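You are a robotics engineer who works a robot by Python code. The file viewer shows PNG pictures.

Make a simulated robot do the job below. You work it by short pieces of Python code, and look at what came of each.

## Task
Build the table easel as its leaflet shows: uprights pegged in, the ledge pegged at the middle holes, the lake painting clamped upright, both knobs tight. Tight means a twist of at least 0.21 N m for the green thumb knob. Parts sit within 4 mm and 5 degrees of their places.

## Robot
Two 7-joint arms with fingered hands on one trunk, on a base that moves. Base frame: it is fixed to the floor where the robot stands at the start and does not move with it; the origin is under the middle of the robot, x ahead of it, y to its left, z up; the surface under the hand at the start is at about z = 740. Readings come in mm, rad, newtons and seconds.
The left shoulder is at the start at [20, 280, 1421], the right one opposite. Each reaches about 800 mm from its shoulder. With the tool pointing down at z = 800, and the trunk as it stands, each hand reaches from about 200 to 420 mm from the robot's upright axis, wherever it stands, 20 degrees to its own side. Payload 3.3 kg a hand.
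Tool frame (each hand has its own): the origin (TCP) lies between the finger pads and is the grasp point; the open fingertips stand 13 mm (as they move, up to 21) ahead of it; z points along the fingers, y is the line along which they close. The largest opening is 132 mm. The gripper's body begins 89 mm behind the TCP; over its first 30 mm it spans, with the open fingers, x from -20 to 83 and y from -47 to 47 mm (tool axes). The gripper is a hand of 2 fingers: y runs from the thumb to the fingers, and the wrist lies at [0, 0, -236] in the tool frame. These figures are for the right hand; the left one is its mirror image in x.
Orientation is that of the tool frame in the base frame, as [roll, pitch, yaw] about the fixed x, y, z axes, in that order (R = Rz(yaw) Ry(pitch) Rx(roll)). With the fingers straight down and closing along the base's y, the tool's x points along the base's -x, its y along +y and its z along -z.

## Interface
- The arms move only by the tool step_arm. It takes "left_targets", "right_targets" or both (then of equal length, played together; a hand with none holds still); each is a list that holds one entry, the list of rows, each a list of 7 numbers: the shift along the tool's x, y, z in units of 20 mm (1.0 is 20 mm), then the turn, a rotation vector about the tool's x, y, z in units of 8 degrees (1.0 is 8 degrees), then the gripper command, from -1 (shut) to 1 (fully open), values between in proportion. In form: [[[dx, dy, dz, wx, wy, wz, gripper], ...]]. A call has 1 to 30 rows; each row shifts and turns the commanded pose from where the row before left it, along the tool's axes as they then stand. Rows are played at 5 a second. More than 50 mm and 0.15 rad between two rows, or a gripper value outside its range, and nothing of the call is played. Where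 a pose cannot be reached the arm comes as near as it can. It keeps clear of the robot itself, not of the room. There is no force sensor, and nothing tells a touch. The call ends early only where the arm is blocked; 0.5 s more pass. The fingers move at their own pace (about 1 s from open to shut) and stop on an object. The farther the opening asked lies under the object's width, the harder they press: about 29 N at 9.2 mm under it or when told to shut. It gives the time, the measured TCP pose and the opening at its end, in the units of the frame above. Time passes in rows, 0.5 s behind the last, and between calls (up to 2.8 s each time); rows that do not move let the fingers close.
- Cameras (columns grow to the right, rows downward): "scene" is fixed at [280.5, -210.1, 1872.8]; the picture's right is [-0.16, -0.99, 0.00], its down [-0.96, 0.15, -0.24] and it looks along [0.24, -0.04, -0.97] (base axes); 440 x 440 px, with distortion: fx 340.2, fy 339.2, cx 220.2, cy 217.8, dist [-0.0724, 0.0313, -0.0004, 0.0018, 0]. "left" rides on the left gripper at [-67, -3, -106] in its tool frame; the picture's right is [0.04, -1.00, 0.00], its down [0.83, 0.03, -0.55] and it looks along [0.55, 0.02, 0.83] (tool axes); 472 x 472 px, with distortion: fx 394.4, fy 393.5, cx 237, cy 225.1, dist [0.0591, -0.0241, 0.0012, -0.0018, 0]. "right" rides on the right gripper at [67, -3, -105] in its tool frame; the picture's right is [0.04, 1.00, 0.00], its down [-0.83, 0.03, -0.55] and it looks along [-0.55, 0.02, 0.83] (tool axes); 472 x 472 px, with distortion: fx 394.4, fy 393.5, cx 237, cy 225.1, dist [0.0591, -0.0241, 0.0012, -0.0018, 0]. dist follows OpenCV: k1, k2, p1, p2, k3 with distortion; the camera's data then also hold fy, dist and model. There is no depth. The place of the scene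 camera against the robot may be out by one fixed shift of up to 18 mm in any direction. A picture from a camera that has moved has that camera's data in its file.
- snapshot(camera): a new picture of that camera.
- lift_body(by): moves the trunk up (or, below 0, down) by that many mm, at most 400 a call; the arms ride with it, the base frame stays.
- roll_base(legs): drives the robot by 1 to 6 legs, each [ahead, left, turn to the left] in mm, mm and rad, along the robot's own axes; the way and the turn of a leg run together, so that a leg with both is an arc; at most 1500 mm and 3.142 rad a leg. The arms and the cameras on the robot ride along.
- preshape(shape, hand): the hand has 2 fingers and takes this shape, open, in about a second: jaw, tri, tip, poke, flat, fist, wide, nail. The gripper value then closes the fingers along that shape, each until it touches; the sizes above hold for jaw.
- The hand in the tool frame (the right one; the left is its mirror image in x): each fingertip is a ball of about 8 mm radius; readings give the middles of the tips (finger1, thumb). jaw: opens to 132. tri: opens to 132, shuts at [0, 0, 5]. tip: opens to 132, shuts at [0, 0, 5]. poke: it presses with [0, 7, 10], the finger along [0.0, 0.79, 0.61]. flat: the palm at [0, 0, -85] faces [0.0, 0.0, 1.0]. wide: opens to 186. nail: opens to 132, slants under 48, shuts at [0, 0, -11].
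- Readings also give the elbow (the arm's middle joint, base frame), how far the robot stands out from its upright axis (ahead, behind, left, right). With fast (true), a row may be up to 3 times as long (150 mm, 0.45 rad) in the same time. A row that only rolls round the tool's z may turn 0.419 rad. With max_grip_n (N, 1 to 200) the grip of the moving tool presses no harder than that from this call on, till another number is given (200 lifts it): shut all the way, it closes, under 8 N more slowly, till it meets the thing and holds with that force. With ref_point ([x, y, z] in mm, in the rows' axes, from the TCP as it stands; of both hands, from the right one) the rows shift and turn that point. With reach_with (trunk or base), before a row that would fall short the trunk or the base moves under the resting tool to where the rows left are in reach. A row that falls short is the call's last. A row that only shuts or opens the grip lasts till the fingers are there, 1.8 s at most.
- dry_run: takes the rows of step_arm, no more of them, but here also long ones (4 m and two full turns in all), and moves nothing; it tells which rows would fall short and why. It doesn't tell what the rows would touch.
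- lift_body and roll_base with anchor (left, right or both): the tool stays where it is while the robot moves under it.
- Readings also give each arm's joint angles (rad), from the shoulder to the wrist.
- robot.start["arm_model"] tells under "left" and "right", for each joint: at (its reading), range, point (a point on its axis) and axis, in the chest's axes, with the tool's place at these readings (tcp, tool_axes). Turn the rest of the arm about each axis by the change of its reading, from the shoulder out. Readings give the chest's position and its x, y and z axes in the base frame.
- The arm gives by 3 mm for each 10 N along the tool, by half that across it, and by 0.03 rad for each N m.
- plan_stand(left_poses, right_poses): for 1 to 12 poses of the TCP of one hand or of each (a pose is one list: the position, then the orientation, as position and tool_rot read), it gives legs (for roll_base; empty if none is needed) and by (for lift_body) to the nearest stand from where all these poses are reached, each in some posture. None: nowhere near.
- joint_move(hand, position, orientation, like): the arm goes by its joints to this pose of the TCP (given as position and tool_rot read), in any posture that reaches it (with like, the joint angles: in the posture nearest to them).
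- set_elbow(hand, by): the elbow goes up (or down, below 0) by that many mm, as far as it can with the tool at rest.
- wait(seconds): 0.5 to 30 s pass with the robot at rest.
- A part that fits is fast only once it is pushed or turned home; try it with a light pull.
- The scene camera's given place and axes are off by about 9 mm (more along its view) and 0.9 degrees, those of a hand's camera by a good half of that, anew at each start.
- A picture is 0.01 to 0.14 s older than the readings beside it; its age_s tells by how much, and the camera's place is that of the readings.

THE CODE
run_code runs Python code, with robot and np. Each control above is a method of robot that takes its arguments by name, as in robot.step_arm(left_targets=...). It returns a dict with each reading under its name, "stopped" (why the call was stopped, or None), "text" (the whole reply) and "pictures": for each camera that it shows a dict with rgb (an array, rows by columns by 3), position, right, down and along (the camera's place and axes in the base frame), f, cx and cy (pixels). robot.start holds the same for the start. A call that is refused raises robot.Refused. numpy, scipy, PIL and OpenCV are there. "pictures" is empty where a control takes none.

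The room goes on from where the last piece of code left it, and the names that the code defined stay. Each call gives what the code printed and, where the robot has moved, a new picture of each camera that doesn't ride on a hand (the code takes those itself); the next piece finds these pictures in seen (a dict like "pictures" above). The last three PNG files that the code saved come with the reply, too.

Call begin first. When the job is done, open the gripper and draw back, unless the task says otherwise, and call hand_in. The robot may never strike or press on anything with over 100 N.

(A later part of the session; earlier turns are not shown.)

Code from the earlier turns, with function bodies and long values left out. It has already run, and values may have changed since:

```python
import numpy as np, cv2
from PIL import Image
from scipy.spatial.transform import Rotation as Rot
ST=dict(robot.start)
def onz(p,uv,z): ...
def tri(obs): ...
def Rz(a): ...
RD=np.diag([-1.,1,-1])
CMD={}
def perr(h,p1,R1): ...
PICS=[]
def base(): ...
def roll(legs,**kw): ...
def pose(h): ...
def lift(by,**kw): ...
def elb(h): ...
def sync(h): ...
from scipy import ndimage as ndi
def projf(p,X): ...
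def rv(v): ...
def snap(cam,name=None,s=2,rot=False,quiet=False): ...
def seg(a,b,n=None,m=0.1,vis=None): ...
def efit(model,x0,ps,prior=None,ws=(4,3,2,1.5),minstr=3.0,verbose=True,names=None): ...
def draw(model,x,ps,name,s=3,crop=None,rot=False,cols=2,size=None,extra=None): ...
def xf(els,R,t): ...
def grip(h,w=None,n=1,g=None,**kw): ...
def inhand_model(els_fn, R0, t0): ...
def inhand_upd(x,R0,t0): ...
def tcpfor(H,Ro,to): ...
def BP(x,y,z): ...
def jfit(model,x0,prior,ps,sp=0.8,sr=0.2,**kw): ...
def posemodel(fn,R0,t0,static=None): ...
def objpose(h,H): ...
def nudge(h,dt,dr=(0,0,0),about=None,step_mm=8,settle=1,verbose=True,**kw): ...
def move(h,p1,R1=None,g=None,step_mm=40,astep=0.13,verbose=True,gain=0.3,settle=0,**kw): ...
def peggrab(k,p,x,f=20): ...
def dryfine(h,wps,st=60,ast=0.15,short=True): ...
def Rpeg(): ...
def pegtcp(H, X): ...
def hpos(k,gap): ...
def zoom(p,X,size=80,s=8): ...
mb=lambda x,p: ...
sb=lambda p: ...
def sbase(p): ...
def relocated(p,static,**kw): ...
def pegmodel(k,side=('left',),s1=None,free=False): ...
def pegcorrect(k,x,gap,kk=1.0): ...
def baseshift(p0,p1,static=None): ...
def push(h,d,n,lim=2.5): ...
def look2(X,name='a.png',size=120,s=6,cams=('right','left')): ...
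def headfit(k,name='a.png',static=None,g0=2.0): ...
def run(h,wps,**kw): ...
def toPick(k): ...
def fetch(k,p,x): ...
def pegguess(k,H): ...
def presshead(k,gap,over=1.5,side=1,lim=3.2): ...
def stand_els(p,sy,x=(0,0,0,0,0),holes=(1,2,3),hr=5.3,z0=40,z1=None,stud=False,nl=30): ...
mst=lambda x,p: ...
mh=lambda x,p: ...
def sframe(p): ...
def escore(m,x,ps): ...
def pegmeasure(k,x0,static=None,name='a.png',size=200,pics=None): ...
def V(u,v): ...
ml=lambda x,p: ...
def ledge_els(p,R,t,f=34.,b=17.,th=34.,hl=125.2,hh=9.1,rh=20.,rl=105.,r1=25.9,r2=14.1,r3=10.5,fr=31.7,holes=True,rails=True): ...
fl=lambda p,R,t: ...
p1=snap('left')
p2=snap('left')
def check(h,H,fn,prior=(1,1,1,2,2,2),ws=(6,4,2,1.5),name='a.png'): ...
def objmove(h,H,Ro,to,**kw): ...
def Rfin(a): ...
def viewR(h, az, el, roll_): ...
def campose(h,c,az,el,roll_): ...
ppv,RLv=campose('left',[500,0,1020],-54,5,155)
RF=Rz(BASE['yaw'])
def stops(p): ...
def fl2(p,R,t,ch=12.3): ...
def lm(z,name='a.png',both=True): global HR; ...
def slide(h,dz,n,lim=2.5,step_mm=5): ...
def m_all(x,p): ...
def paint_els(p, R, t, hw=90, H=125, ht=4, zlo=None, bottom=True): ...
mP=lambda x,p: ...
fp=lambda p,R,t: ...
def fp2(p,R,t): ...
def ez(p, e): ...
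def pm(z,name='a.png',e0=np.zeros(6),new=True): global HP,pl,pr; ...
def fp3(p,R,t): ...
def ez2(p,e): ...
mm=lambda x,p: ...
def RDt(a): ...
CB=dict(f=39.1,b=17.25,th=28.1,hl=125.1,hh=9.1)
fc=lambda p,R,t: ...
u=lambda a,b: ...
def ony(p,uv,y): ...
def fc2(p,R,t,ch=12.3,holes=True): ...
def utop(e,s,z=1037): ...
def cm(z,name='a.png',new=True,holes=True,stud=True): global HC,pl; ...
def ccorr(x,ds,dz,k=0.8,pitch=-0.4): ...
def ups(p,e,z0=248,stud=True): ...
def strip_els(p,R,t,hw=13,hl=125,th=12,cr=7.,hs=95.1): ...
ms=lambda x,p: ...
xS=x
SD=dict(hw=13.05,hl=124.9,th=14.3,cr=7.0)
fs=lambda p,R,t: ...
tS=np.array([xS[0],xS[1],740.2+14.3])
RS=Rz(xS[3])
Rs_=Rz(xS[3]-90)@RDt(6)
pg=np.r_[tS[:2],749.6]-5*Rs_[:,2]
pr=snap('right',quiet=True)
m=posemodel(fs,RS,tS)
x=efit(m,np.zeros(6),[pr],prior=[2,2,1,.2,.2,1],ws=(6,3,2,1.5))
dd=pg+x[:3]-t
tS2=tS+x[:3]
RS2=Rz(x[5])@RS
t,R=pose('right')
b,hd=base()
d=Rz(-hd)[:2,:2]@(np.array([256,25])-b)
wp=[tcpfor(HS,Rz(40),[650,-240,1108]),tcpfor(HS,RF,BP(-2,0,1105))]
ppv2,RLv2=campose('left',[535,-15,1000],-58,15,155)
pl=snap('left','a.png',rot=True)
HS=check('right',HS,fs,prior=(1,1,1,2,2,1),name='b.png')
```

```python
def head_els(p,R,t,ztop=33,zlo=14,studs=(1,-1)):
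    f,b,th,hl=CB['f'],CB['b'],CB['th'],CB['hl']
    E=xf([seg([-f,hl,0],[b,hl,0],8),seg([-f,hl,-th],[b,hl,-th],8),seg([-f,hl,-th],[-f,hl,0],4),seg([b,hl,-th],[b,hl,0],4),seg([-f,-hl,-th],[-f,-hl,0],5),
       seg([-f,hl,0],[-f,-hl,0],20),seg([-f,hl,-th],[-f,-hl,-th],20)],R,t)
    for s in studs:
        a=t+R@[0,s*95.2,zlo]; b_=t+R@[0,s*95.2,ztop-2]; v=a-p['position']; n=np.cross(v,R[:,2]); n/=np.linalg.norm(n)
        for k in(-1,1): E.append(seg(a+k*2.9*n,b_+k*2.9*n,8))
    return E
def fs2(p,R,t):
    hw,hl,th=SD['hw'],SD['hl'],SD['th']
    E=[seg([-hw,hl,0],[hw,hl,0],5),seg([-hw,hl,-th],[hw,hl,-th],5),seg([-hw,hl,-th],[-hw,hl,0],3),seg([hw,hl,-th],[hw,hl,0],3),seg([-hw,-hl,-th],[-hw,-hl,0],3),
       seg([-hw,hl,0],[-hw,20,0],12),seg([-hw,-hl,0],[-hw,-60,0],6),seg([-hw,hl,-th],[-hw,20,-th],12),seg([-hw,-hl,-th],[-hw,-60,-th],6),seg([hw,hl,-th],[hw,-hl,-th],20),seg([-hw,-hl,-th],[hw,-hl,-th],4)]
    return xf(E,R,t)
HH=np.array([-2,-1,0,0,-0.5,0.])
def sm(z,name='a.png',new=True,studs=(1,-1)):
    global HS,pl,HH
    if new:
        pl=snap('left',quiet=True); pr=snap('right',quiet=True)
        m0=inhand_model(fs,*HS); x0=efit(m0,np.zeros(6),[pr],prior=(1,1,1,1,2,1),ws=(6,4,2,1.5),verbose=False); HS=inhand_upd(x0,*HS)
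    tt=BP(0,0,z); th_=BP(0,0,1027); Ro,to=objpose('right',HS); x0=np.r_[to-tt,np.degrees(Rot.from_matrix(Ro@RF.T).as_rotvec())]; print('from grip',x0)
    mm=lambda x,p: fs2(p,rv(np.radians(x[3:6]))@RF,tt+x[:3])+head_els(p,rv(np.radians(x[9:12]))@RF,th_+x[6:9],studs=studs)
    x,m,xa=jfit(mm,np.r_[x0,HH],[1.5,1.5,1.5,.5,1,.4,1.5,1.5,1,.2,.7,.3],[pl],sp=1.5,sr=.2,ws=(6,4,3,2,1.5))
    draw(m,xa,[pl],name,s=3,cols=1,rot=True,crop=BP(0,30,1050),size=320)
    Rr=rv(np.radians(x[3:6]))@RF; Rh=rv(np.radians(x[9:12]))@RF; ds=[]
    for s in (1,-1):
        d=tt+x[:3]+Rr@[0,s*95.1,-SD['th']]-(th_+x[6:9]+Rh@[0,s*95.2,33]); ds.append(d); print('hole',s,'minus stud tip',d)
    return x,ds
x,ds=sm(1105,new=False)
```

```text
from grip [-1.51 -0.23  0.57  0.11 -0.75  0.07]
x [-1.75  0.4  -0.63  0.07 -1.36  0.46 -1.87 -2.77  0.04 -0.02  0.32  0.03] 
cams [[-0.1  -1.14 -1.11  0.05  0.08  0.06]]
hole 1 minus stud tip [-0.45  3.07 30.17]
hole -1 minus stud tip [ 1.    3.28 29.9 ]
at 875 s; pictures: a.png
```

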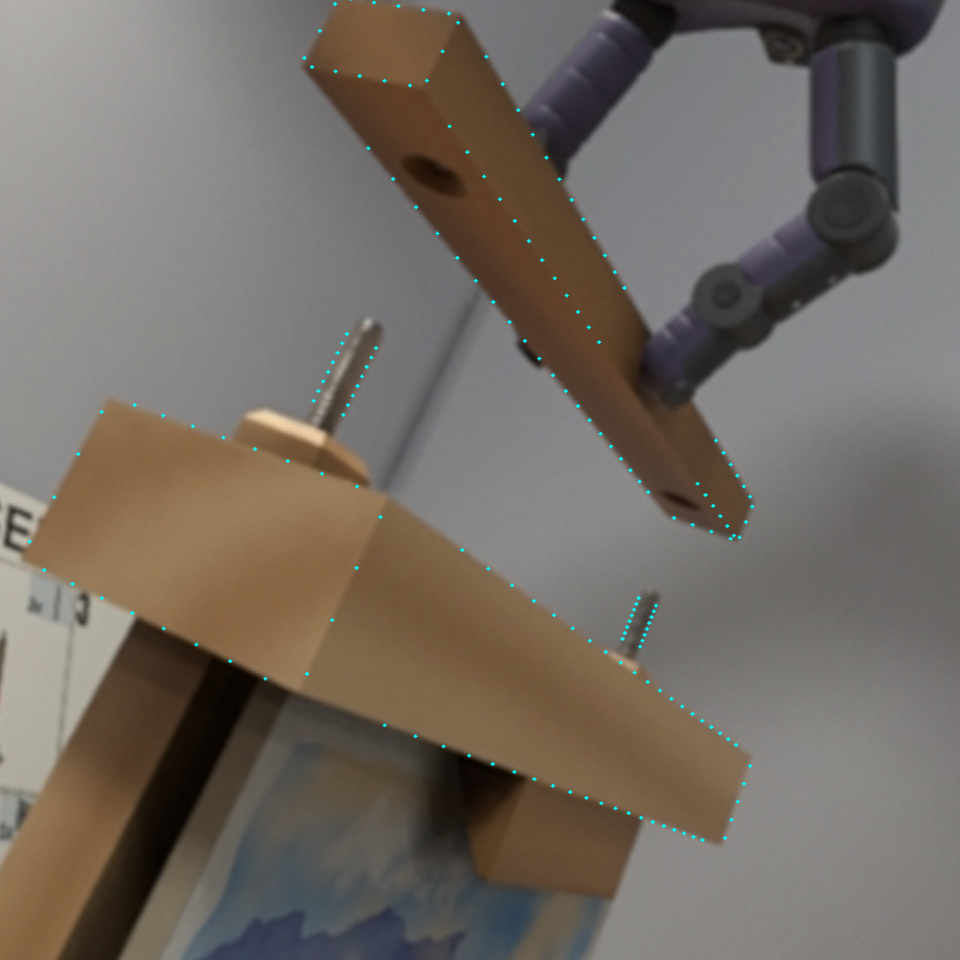

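```python
HH=x[6:].copy()
def scorr(x,ds,dz,k=0.8,pitch=-0.3):
    d=(ds[0]+ds[1])/2; yaw=np.degrees((ds[1][0]-ds[0][0])/190.2); rl=np.degrees((ds[0][2]-ds[1][2])/190.2)
    Ro,to=objpose('right',HS)
    nudge('right',[-k*d[0],-k*d[1],dz],(-k*rl,-0.6*k*(x[4]-pitch),-k*yaw),about=to+[0,0,-14],step_mm=8)
scorr(x,ds,-25.5)
x,ds=sm(1079)
```

```text
right at [ 667.52 -274.7  1078.  ] err [-0.16 -0.37  0.25] [-0.16  0.17  0.01] gap 20.7 elb [ 540. -385. 1468.] t 877.4
from grip [-1.95 -2.13  0.47  0.17 -0.13 -0.34]
x [-2.33 -1.1  -0.92  0.13 -0.71  0.04 -1.66 -3.96  0.12 -0.03  0.32  0.01] 
cams [[-0.17 -0.15 -1.21  0.07  0.02  0.07]]
hole 1 minus stud tip [-0.73  2.78  3.92]
hole -1 minus stud tip [-0.62  2.98  3.4 ]
at 877 s; pictures: scene, a.png
```

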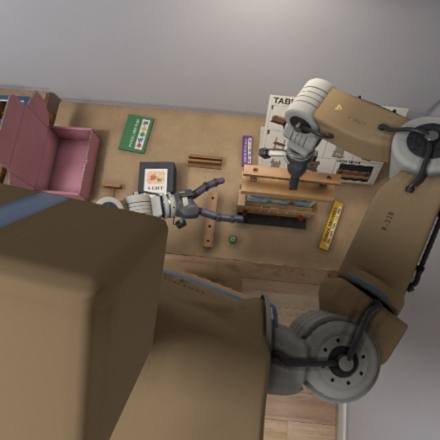

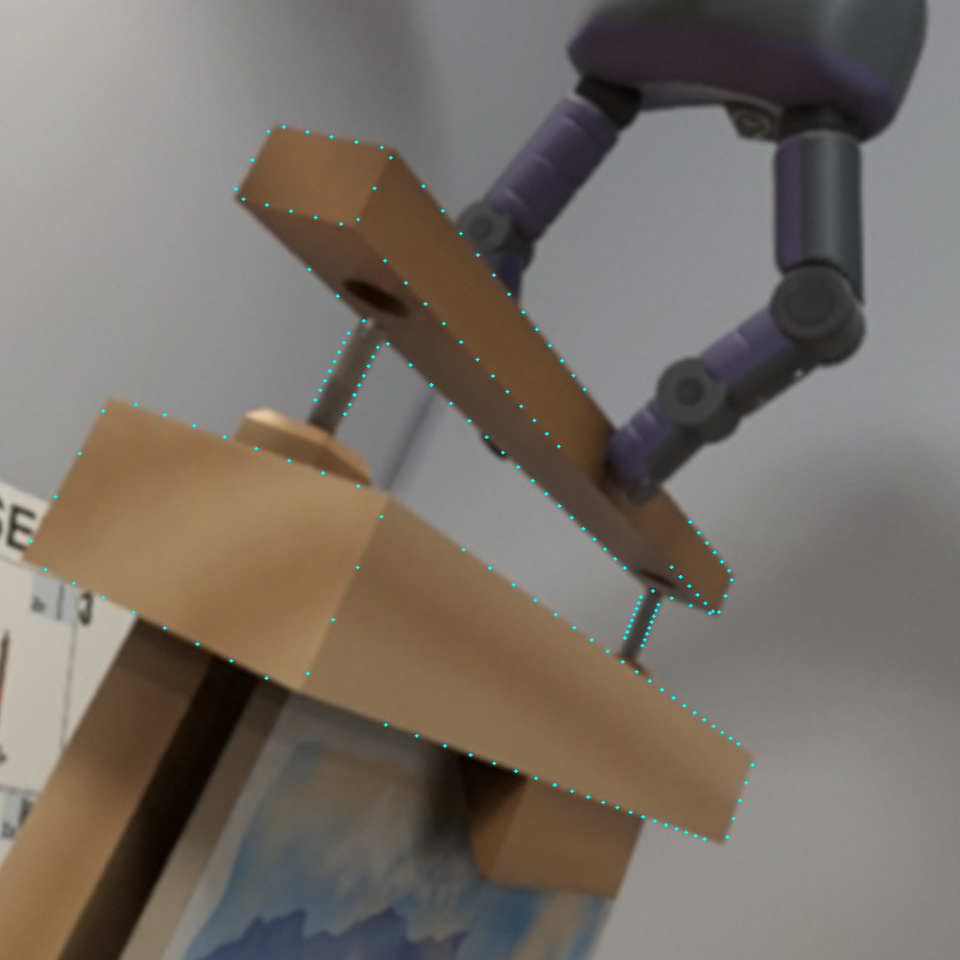

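```python
scorr(x,ds,-3,k=0.7)
ok=slide('right',-2.5,3,step_mm=3,lim=2.5)
x,ds=sm(1068,studs=())
pr=snap('right','b.png')
```

```text
right at [ 666.87 -277.35 1075.7 ] err [ 0.99  0.29 -0.45] [0.13 0.23 0.17] gap 20.7 elb [ 544. -383. 1467.] t 878.3
pos [ 668.11 -277.34 1072.5 ] lag [-0.25  0.28  0.25] [0.19 0.06 0.02] gap 20.7
pos [ 668.25 -276.68 1071.1 ] lag [-0.38 -0.38 -0.85] [0.19 0.23 0.12] gap 20.7
pos [ 668.41 -276.53 1069.  ] lag [-0.55 -0.53 -1.25] [0.19 0.23 0.12] gap 20.7
from grip [-2.24 -3.99  2.72 -0.11 -1.65 -0.06]
x [-3.04 -2.21  1.85 -0.16 -3.3   0.43 -1.07 -4.44 -0.    0.    0.95  0.01] 
cams [[-0.    0.11 -0.97  0.07  0.01  0.12]]
hole 1 minus stud tip [-2.38  2.09 -4.73]
hole -1 minus stud tip [-1.02  2.3  -4.12]
pic 253 right [ 666.93 -202.78 1171.49]
at 880 s; pictures: scene, a.png, b.png
```

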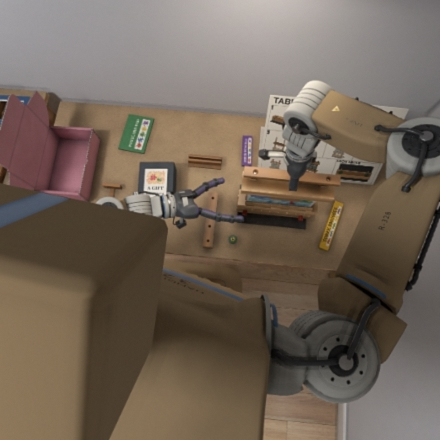

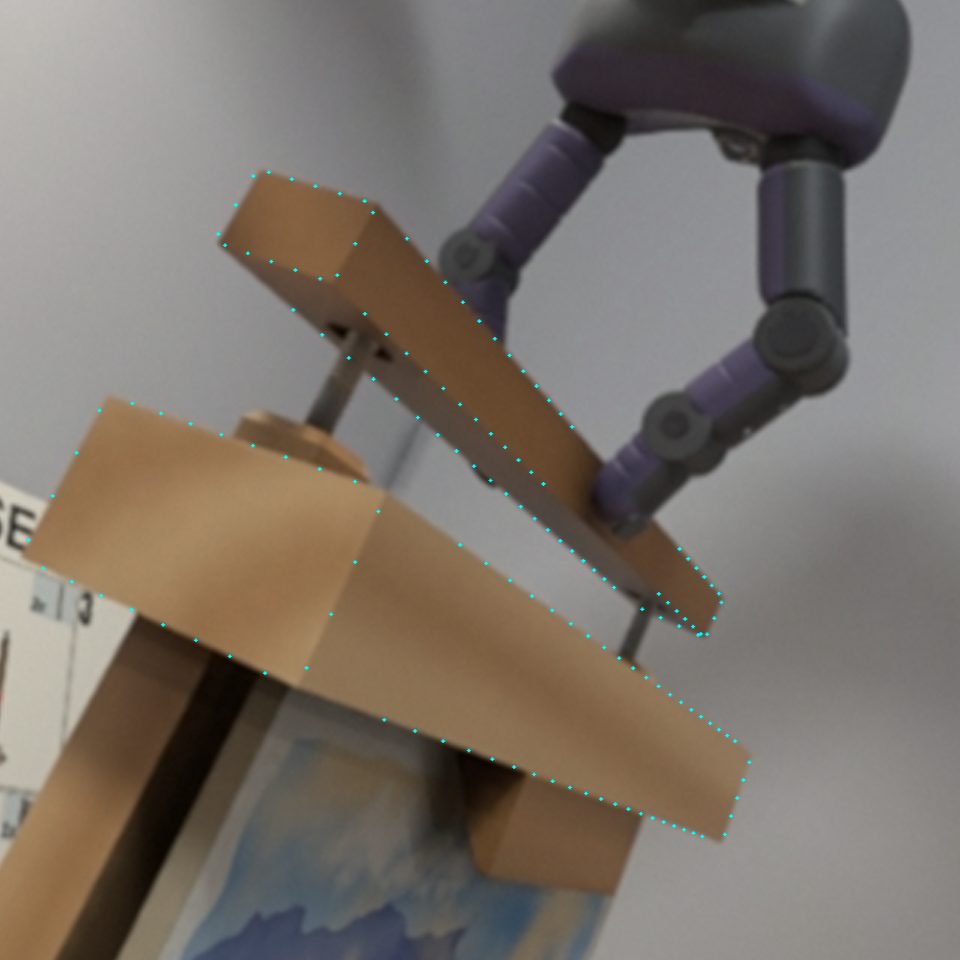

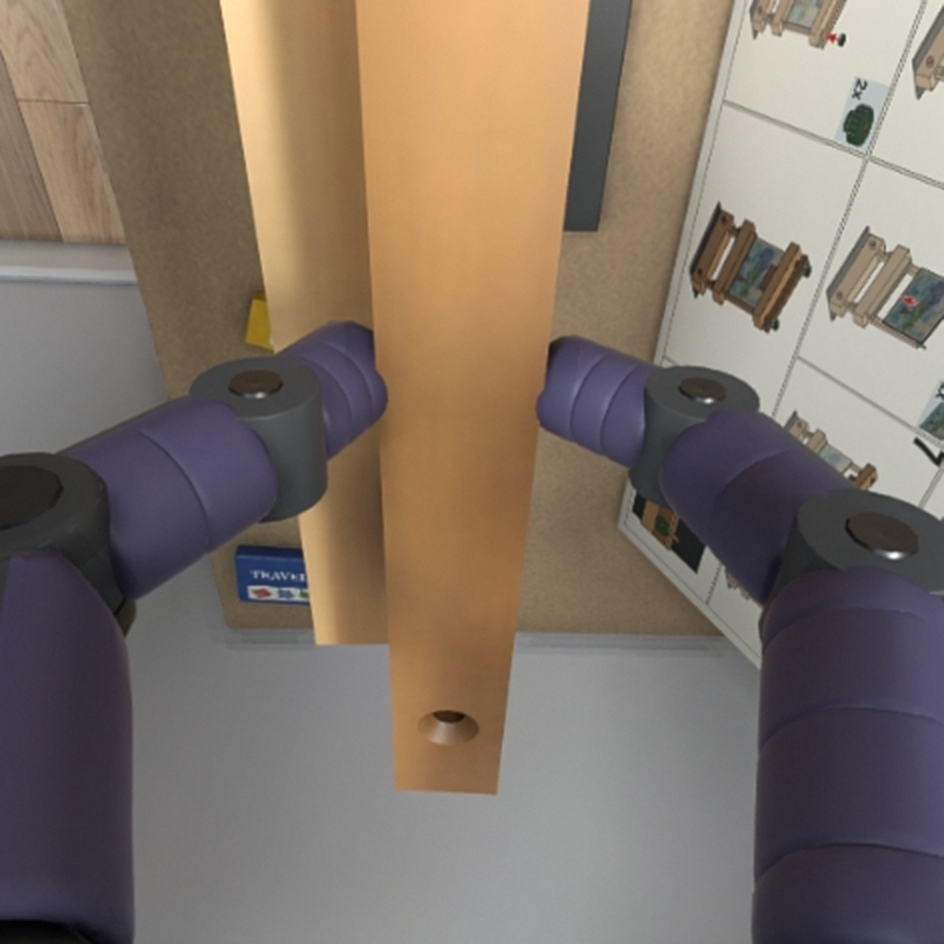

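```python
nudge('right',[-1.6,0,0],step_mm=3)
ok=slide('right',-2,2,step_mm=3,lim=2.8)
x,ds=sm(1064,studs=())
pr=snap('right','b.png')
```

```text
right at [ 665.79 -275.98 1067.7 ] err [ 0.48 -1.08  0.05] [0.13 0.17 0.12] gap 20.7 elb [ 545. -384. 1465.] t 881.1
pos [ 666.82 -276.75 1066.4 ] lag [-0.55 -0.31 -0.65] [0.19 0.17 0.18] gap 20.7
pos [ 666.32 -277.6  1064.1 ] lag [-0.06  0.54 -0.35] [ 0.08  0.29 -0.  ] gap 20.7
from grip [-4.26 -5.03  1.64 -0.19 -2.46 -0.06]
x [-4.73 -2.57  1.09 -0.3  -3.25  0.29 -1.56 -5.21 -0.19  0.    0.74  0.08] 
cams [[-0.17  0.03 -1.06  0.06  0.04  0.1 ]]
hole 1 minus stud tip [-3.12  2.46 -9.53]
hole -1 minus stud tip [-2.45  2.67 -8.46]
pic 256 right [ 664.57 -204.05 1166.74]
at 882 s; pictures: scene, a.png, b.png
```

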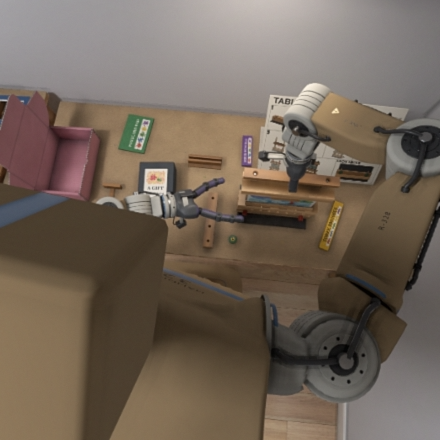

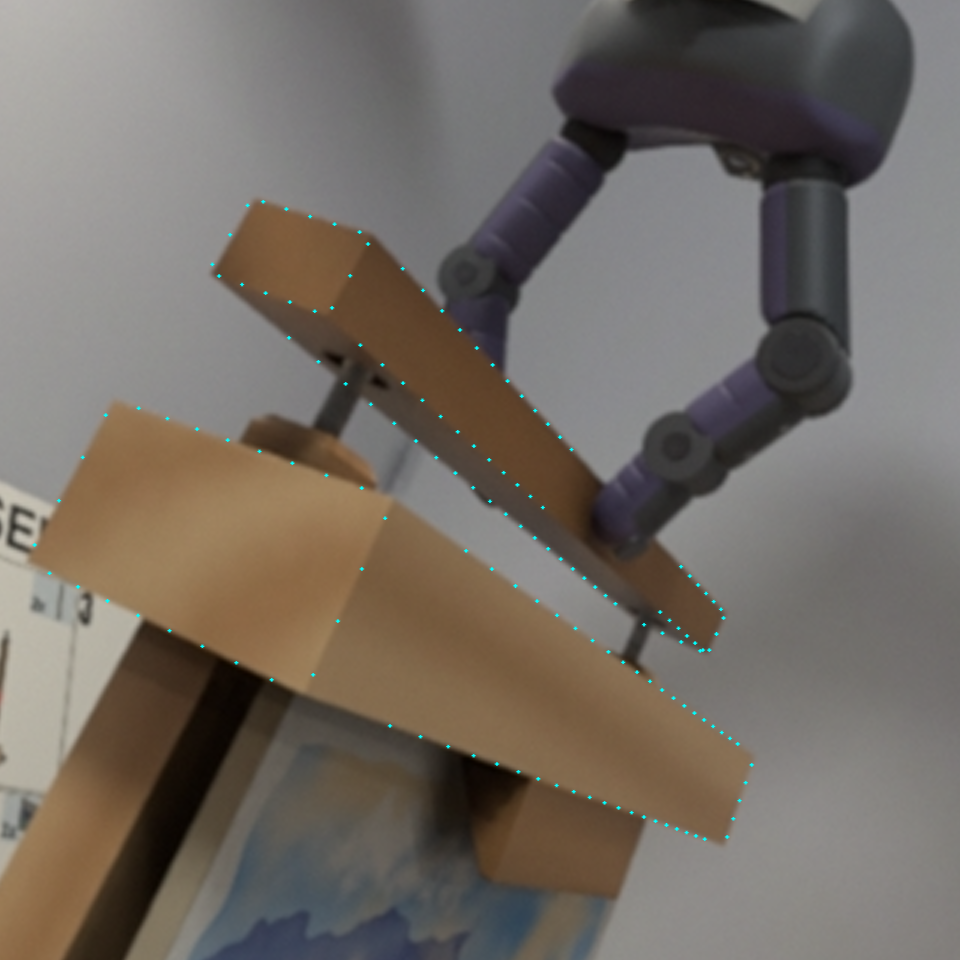

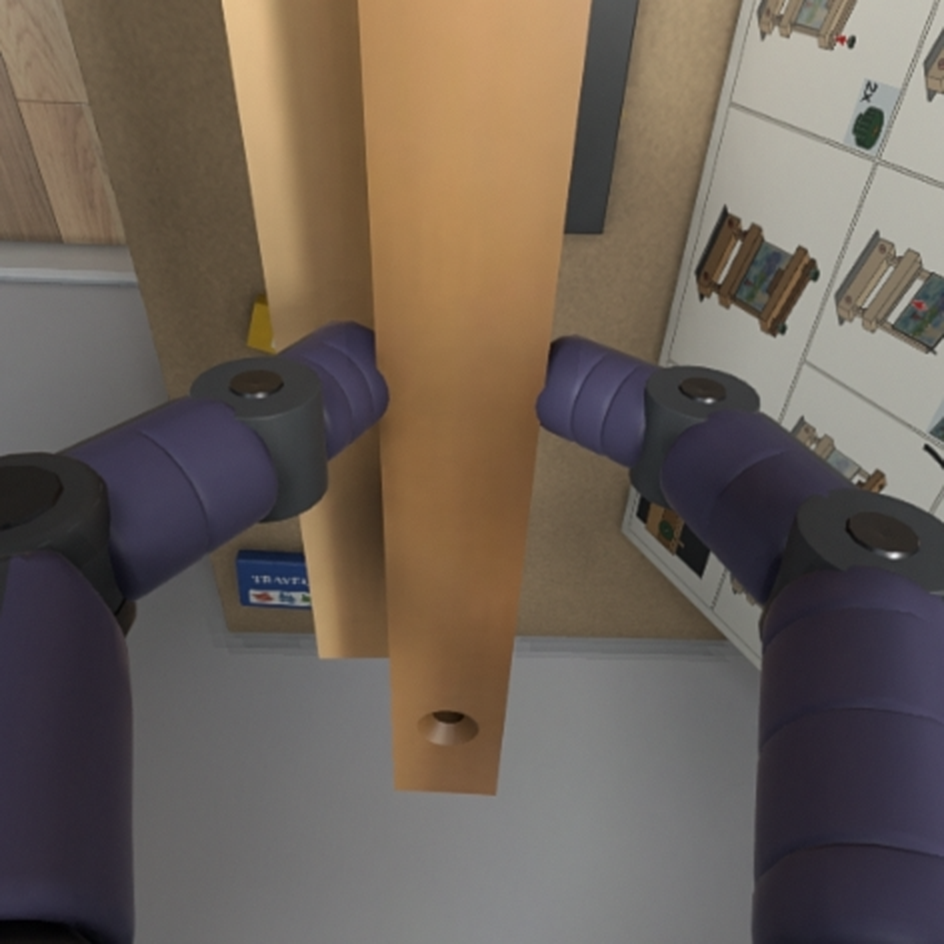

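```python
nudge('right',[0.5,0.5,-3],step_mm=3)
ok=slide('right',-2.5,3,step_mm=3,lim=2.8)
ims=[]
for i in range(4):
    nudge('right',[0,0,-1.5],step_mm=3,verbose=False); e=perr('right',*CMD['right'])[0]; print(pose('right')[0],e)
    pl=snap('left',quiet=True); ims.append(zoom(pl,BP(0,95,1045),100,4)[::-1,::-1])
    if e[2]<-2.8: break
Image.fromarray(np.hstack(ims)).save('a.png')
pr=snap('right','b.png')
```

```text
right at [ 666.83 -274.47 1061.  ] err [-0.07 -2.09 -0.25] [0.13 0.06 0.08] gap 20.7 elb [ 544. -382. 1456.] t 883.1
pos [ 667.23 -275.19 1057.7 ] lag [-0.47 -1.37  0.55] [0.13 0.06 0.08] gap 20.7
pos [ 666.64 -274.52 1055.2 ] lag [ 0.12 -2.04  0.55] [0.13 0.06 0.08] gap 20.7
pos [ 667.42 -276.28 1053.8 ] lag [-0.65 -0.28 -0.55] [0.13 0.06 0.08] gap 20.8
[ 666.4  -274.37 1051.5 ] [ 0.37 -2.19  0.25]
[ 667.89 -275.32 1049.6 ] [-1.13 -1.24  0.65]
[ 667.39 -274.63 1050.6 ] [-0.63 -1.93 -1.85]
[ 667.85 -274.4  1050.4 ] [-1.09 -2.16 -3.15]
pic 261 right [ 666.51 -200.65 1152.9 ]
at 887 s; pictures: scene, a.png, b.png
```

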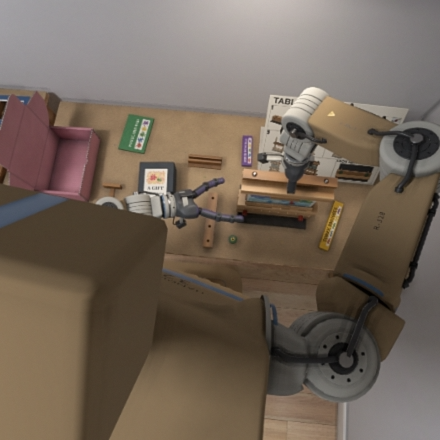

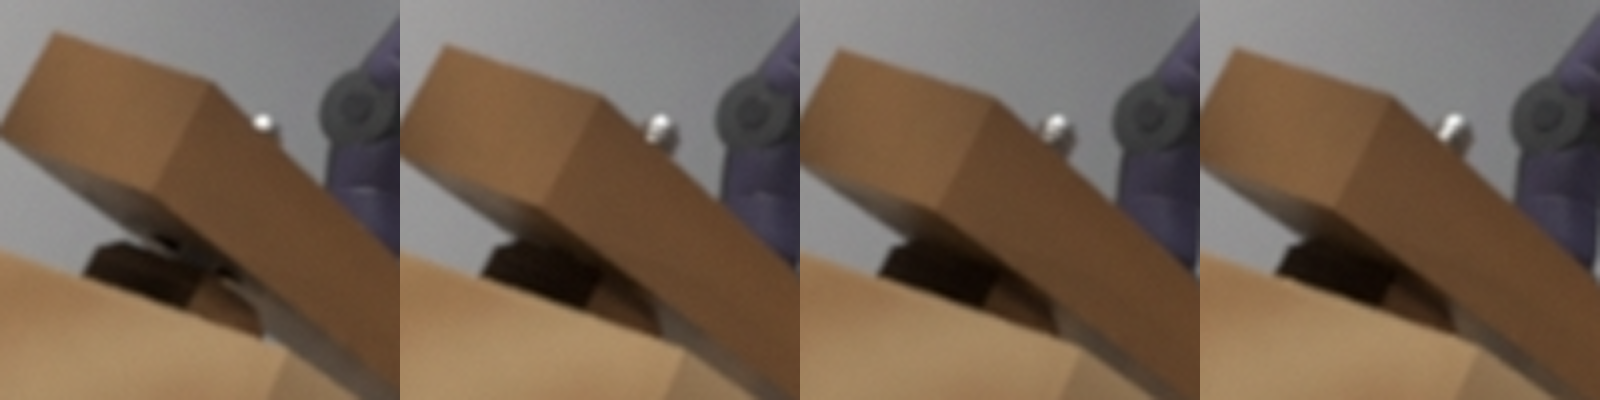

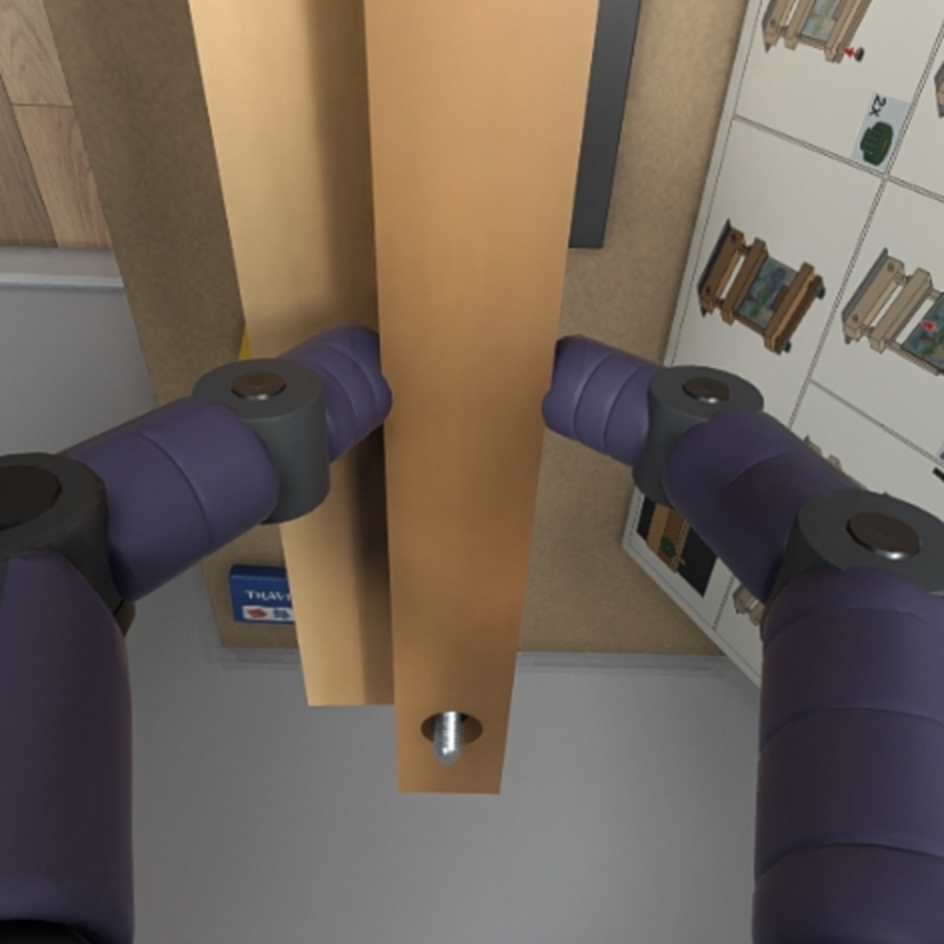

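```python
nudge('right',[0,0,2.5],verbose=False)
grip('right',30,n=2); grip('right',46,n=2,max_grip_n=200)
p0,R0=CMD['right']
move('right',p0+[0,0,55],step_mm=15,settle=1)
pl=snap('left','a.png',rot=True); pr=snap('right','b.png')
```

```text
right gap 30.2 [[0.2, 22.2, 5.1], [-0.1, -23.2, 4.9]] pos [ 667.57 -274.89 1051.  ]
right gap 46.6 [[-0.2, 30.8, 5.1], [0.5, -31.6, 5.0]] pos [ 667.57 -274.89 1051.  ]
right at [ 666.5  -276.31 1106.1 ] err [ 0.27 -0.25 -1.35] [-0.04  0.12  0.07] gap 46.6 elb [ 541. -389. 1485.] t 891.2
pic 262 left [ 540.35  -15.22 1007.21]
pic 263 right [ 665.15 -202.97 1208.89]
at 891 s; pictures: scene, a.png, b.png
```

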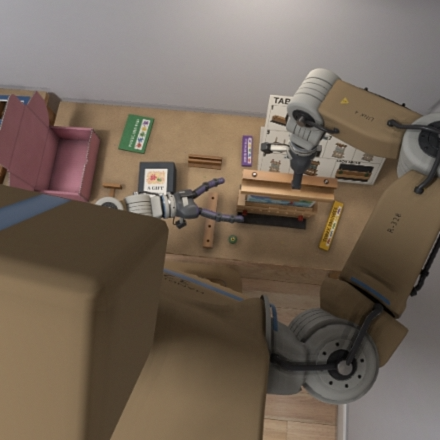

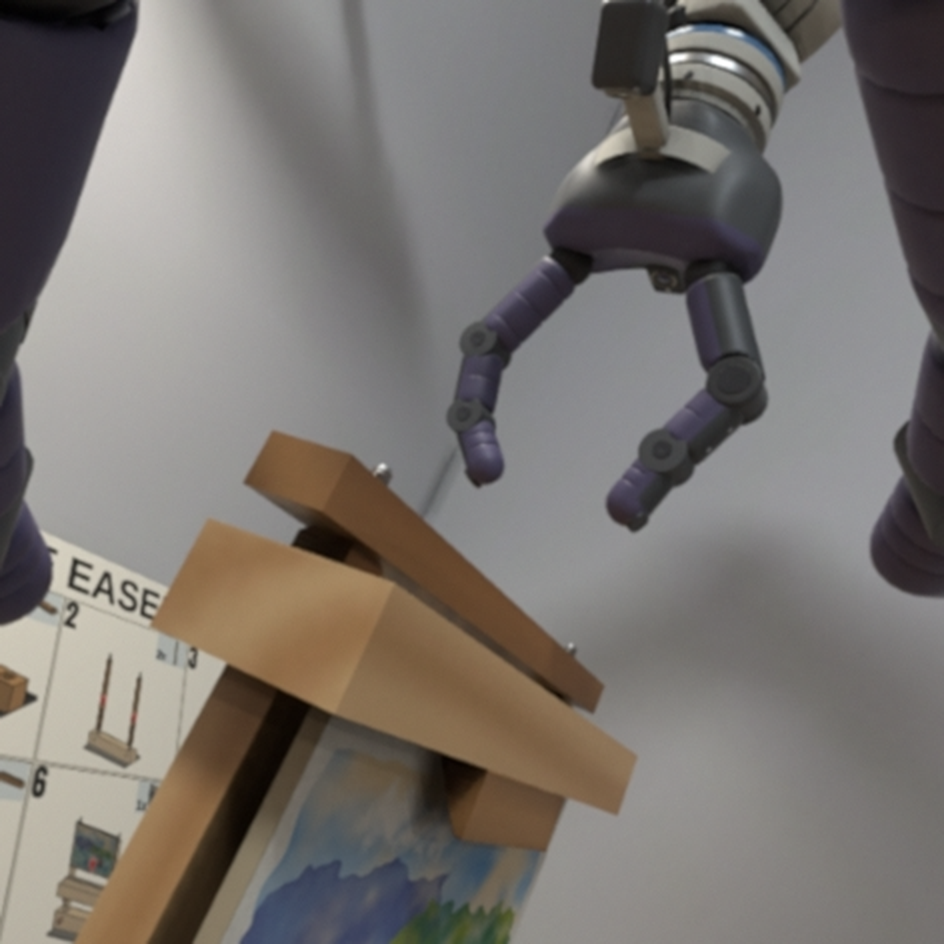

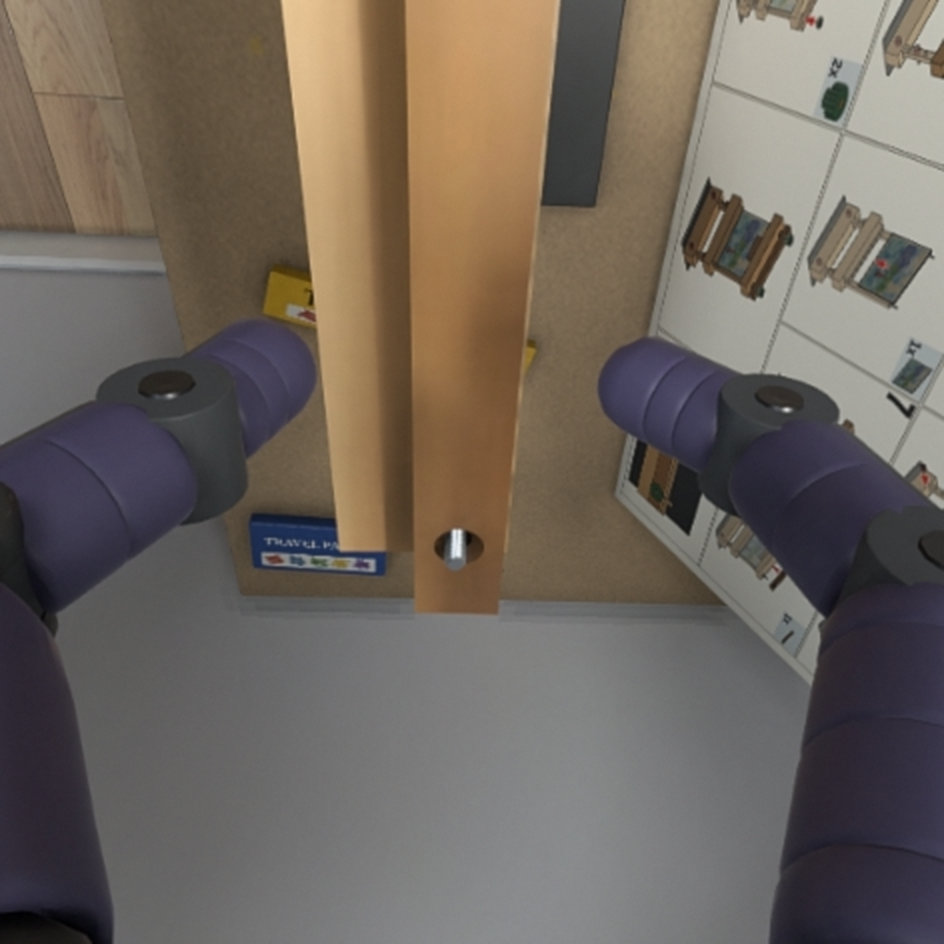

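```python
def RA(az): return Rz(az-180)@RD    # right hand fingers down, camera at azimuth az
run('left',[([560,20,1060],RLv),([560,160,1100],RLv)])
wp=[([560,-270,1100],RA(90)),([530,-250,1020],RA(180)),([520,-220,930],RA(270)),([535,-160,850],RA(300)),([545.5,-144.5,810],RA(300))]
print(dryfine('right',wp+[([545.5,-144.5,756],RA(300))],st=40))
```

```text
left at [ 559.5   162.72 1097.5 ] err [ 0.5  -2.72  2.5 ] [ 0.05 -0.28 -0.06] gap 132.1 elb [ 296.  533. 1278.] t 893.9
[-0.021, 0.958, -0.572, 2.065, -0.545, 0.051, -0.45]
[3, 7, 11, 14, 16, 18] every row is in reach
at 894 s; pictures: scene
```

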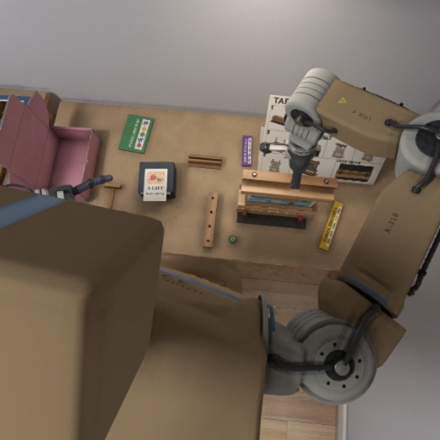

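```python
run('right',wp[:4],astep=0.2,settle=1)
p1=snap('right','b.png',rot=True)
run('right',[([545.5,-144.5,785],RA(300))],step_mm=20,settle=1)
p2=snap('right','a.png',rot=True)
print(elb('right'))
K1=np.array([545.5,-144.5,755])
Image.fromarray(np.hstack([zoom(p1,K1,110,8)[::-1,::-1],zoom(p2,K1,110,8)[::-1,::-1]])).save('c.png')
```

```text
Traceback (most recent call last):
  File "code214", line 1, in <module>
    run('right',wp[:4],astep=0.2,settle=1)
    ~~~^^^^^^^^^^^^^^^^^^^^^^^^^^^^^^^^^^^
  File "code95", line 6, in run
    move(h,*wps[i],verbose=(i==len(wps)-1),**kw)
    ~~~~^^^^^^^^^^^^^^^^^^^^^^^^^^^^^^^^^^^^^^^^
  File "code50", line 10, in move
    r=step(h,rows[i:i+30],**kw)
  File "code4", line 4, in step
    r=robot.step_arm(**{h+'_targets':[rows]},**kw); upd(r)
Refused: row 1 steps farther than a row can; nothing moved
at 896 s; pictures: scene
```

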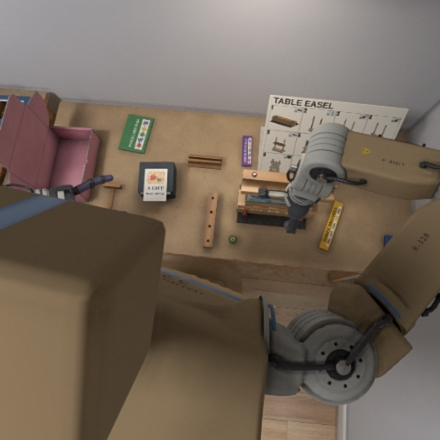

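```python
run('right',wp[1:4],astep=0.14,settle=1)
p1=snap('right','b.png',rot=True)
run('right',[([545.5,-144.5,785],RA(300))],step_mm=20,settle=1)
p2=snap('right','a.png',rot=True)
print(elb('right'))
K1=np.array([545.5,-144.5,755])
Image.fromarray(np.hstack([zoom(p1,K1,110,8)[::-1,::-1],zoom(p2,K1,110,8)[::-1,::-1]])).save('c.png')
```

```text
right at [ 535.56 -159.28  849.3 ] err [-0.56 -0.72  0.7 ] [-0.02  0.16  0.03] gap 46.6 elb [ 522. -301. 1299.] t 903.2
[1.04, 0.243, -2.185, 1.358, -0.74, -0.367, -0.967]
pic 264 right [ 566.99 -213.41  958.97]
right at [ 545.72 -142.94  785.7 ] err [-0.22 -1.56 -0.7 ] [-0.03 -0.06 -0.09] gap 46.6 elb [ 482. -253. 1253.] t 904.5
[0.836, 0.07, -2.159, 0.857, -0.648, -0.213, -1.176]
pic 265 right [ 577.67 -197.02  895.25]
[ 482.45 -253.06 1252.8 ]
at 905 s; pictures: scene, b.png, a.png, c.png
```

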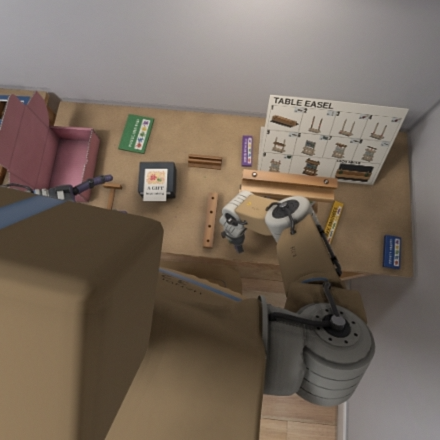

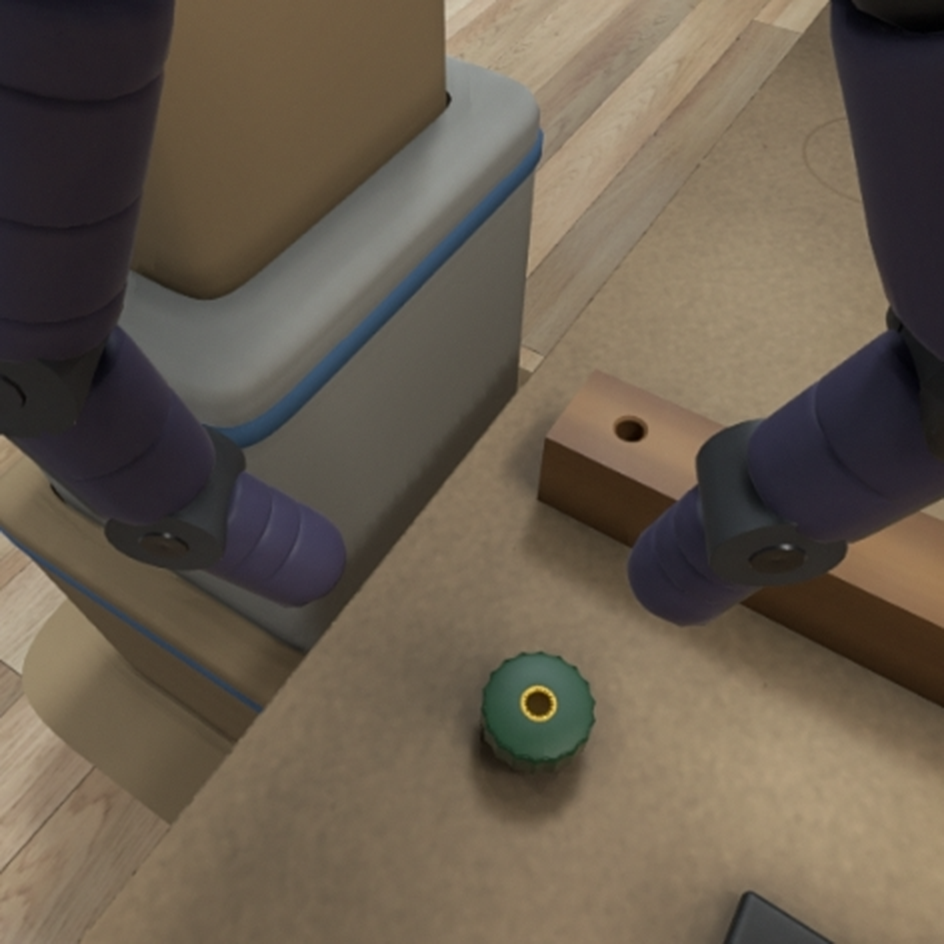

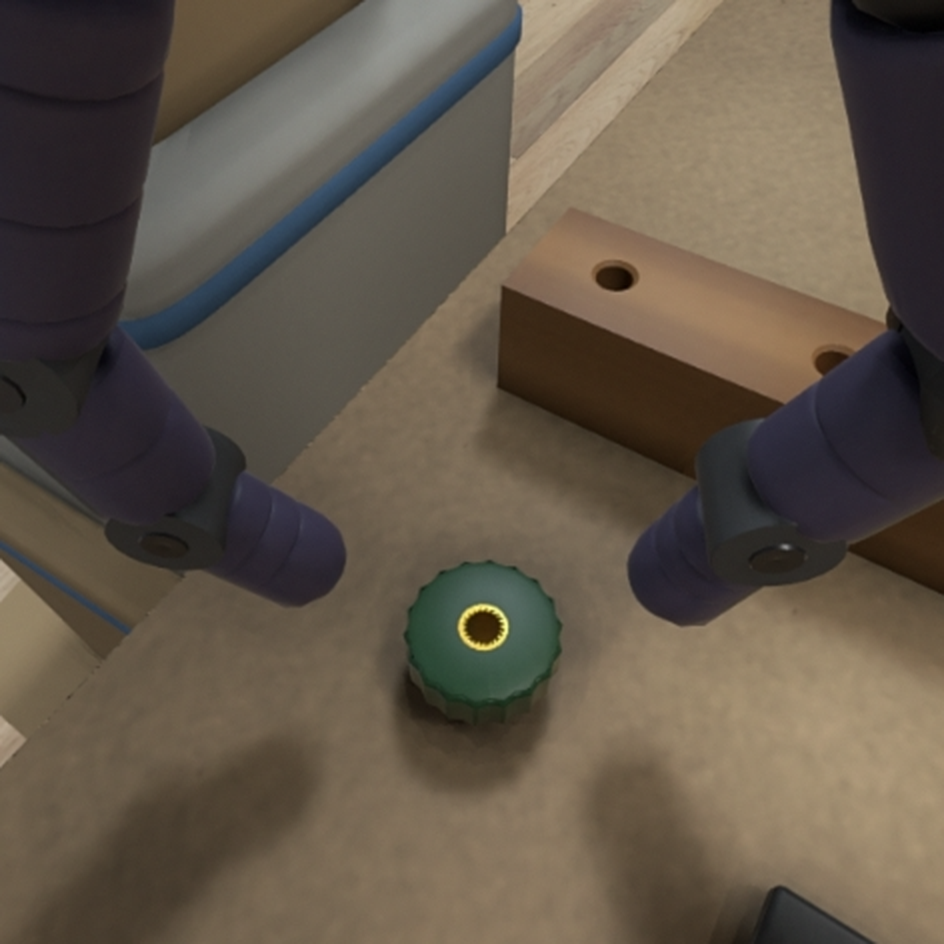

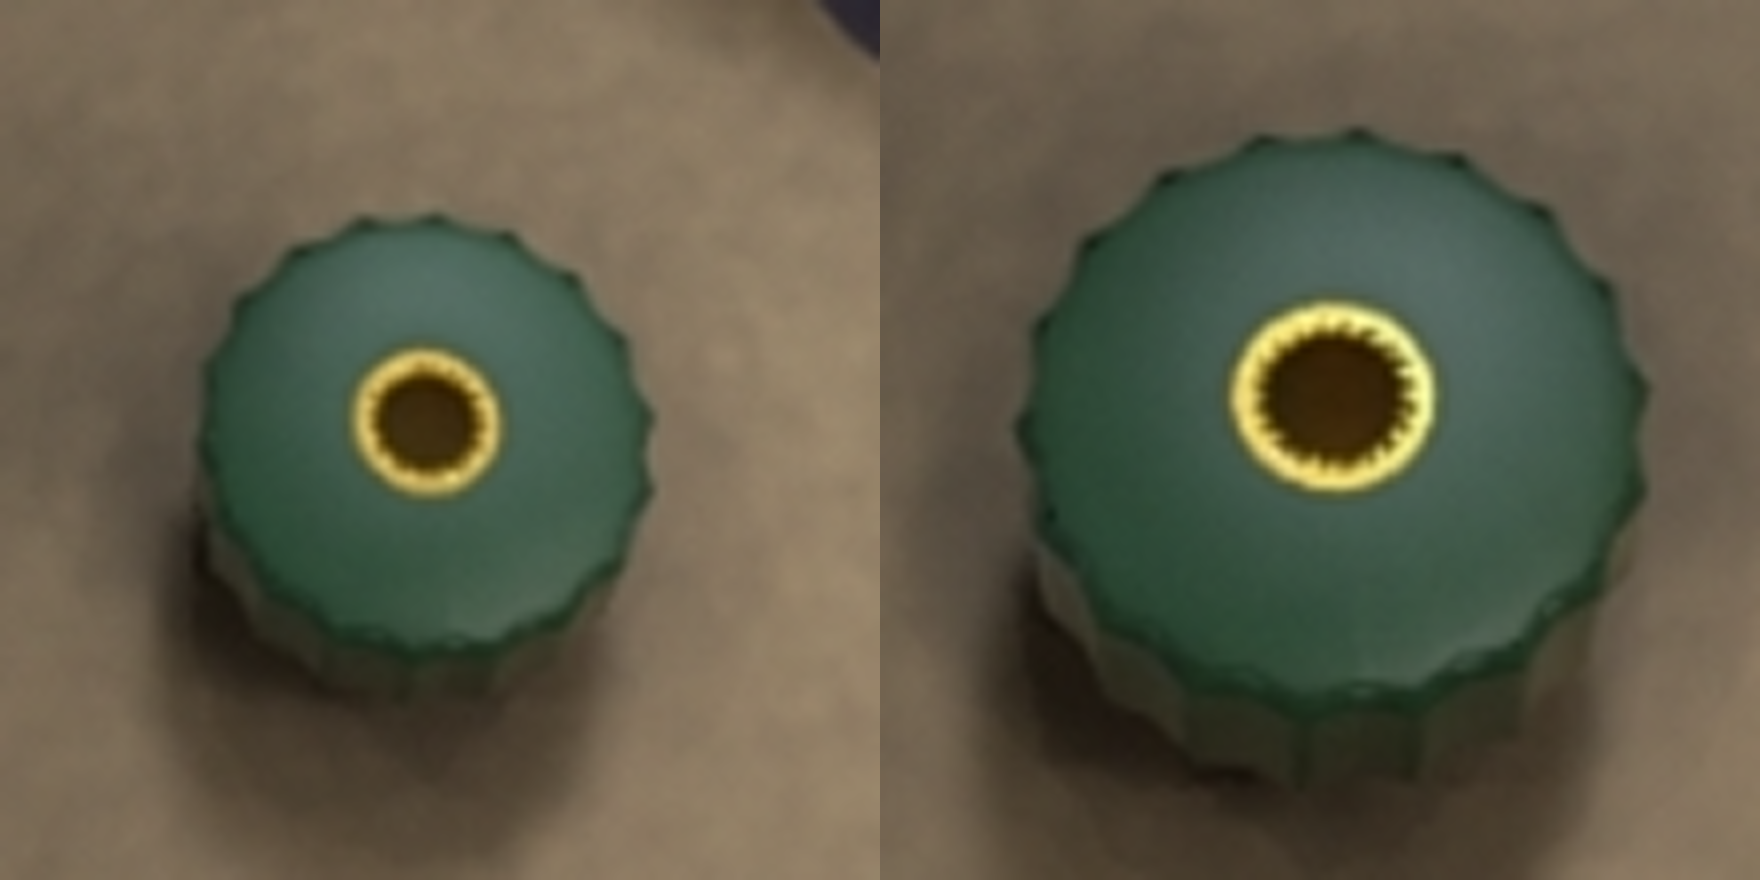

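```python
def brass(p,X,rad=30):
    c=projf(p,np.array(X,float))[0]; im=p['rgb'].astype(float); yy,xx=np.mgrid[:im.shape[0],:im.shape[1]]
    near=(xx-c[0])**2+(yy-c[1])**2<rad**2
    g=(im[...,1]>im[...,0]*1.08)&(im[...,1]>im[...,2]*0.98)&near
    g=ndi.binary_closing(g,iterations=1); lab,n=ndi.label(g); 
    if n==0: return None
    g=lab==np.argmax(np.bincount(lab[lab>0])); fill=ndi.binary_fill_holes(g); hole=fill&~g
    lab,n=ndi.label(hole)
    if n==0: return None
    hole=lab==np.argmax(np.bincount(lab[lab>0]))
    return np.array([xx[hole].mean(),yy[hole].mean()]),hole.sum(),fill
obs=[]
for i in (264,265,180,181,182,209,226):
    p=PICS[i]
    try:
        r=brass(p,[545.5,-144.5,758],45)
    except Exception as e: r=None
    if r is not None: print(i,p['cam'],r[0],r[1],projf(p,np.array([545.5,-144.5,758.]))[0],p['position']); obs.append((p,r[0]))
print(tri(obs))
```

```text
264 right [202.12 119.81] 289 [200.66 120.57] [ 566.99 -213.41  958.97]
265 right [230.06 157.74] 503 [232.67 156.43] [ 577.67 -197.02  895.25]
180 left [244.44 325.98] 111 [243.51 325.59] [ 508.4  -353.34  950.4 ]
181 right [191.17 332.34] 116 [190.91 330.4 ] [ 524.55 -338.84  979.4 ]
182 right [193.37 388.29] 147 [194.98 388.47] [ 530.09 -339.87  930.89]
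209 right [ 10.14 192.37] 59 [  9.77 190.99] [ 774.82   28.4  1154.18]
226 right [ 53.33 163.12] 24 [ 53.21 162.57] [ 613.39  194.78 1238.43]
(array([ 545.69, -144.87,  758.92]), [0.86, 1.12, 1.0, 1.13, 0.89, 0.88, 0.38])
at 905 s; pictures: none, as the robot has not moved
```

```python
def knob_els(p,R,t,rb=4.7,rr=14.4,z1=-2.2,z2=-12.5,side=False):
    E=[]; c=R.T@(p['position']-t)
    def ring(r,z,n,a0=0,a1=2*np.pi):
        a=np.linspace(a0,a1,n,endpoint=False); return (np.c_[r*np.cos(a),r*np.sin(a),z+0*a],np.c_[-np.sin(a),np.cos(a),0*a],None)
    az=np.arctan2(c[1],c[0])
    E.append(ring(rb,0,20)); E.append(ring(rr,z1,24,az+np.pi/2,az+3*np.pi/2)); E.append(ring(rr,z2,12,az-0.9,az+0.9))
    return xf(E,R,t)
mk=lambda x,p: knob_els(p,np.eye(3),np.array(x[:3]),*x[3:7])
x,m,xa=jfit(mk,[545.7,-144.9,758.9,4.7,14.4,-2.2,-12.5],[1,1,.5,.5,1,1.5,3],[PICS[264],PICS[265],PICS[180]],sp=1,ws=(4,3,2,1.5))
draw(m,xa,[PICS[264],PICS[265],PICS[180]],'b.png',s=6,crop=K1,size=110,cols=3,rot=True)
KD=dict(rb=x[3],rr=x[4],z1=x[5],z2=x[6])
p=PICS[265]; Kc=onz(p,brass(p,K1,45)[0],758.9); t,R=p['tcp']; print(Kc,Kc-t)
nudge('right',[Kc[0]-t[0],Kc[1]-t[1],756.8-t[2]],step_mm=8)
p=snap('right','a.png',rot=True); t,R=p['tcp']; Kc=onz(p,brass(p,Kc,60)[0],758.9); print('in tool',R.T@(Kc-t),ST['right_fingertips'])
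```

```text
x [ 545.59 -144.78  758.82    3.39   14.43   -0.6   -12.6 ] 
cams [[-0.29 -0.35 -0.35 -0.08  0.04  0.02]
 [ 0.64  0.68  0.31  0.08 -0.05 -0.04]
 [-0.45 -0.21 -0.26 -0.05  0.08  0.06]]
[ 546.25 -143.87  758.9 ] [  0.53  -0.93 -26.8 ]
right at [ 547.2  -144.62  756.3 ] err [-1.1  -0.34  0.01] [ 0.08  0.02 -0.  ] gap 46.6 elb [ 454. -213. 1233.] t 906.2
pic 266 right [ 578.99 -198.54  865.97]
in tool [-1.74  1.46 -2.6 ] [[-0.2, 30.8, 5.1], [0.5, -31.6, 5.0]]
at 906 s; pictures: scene, b.png, a.png
```

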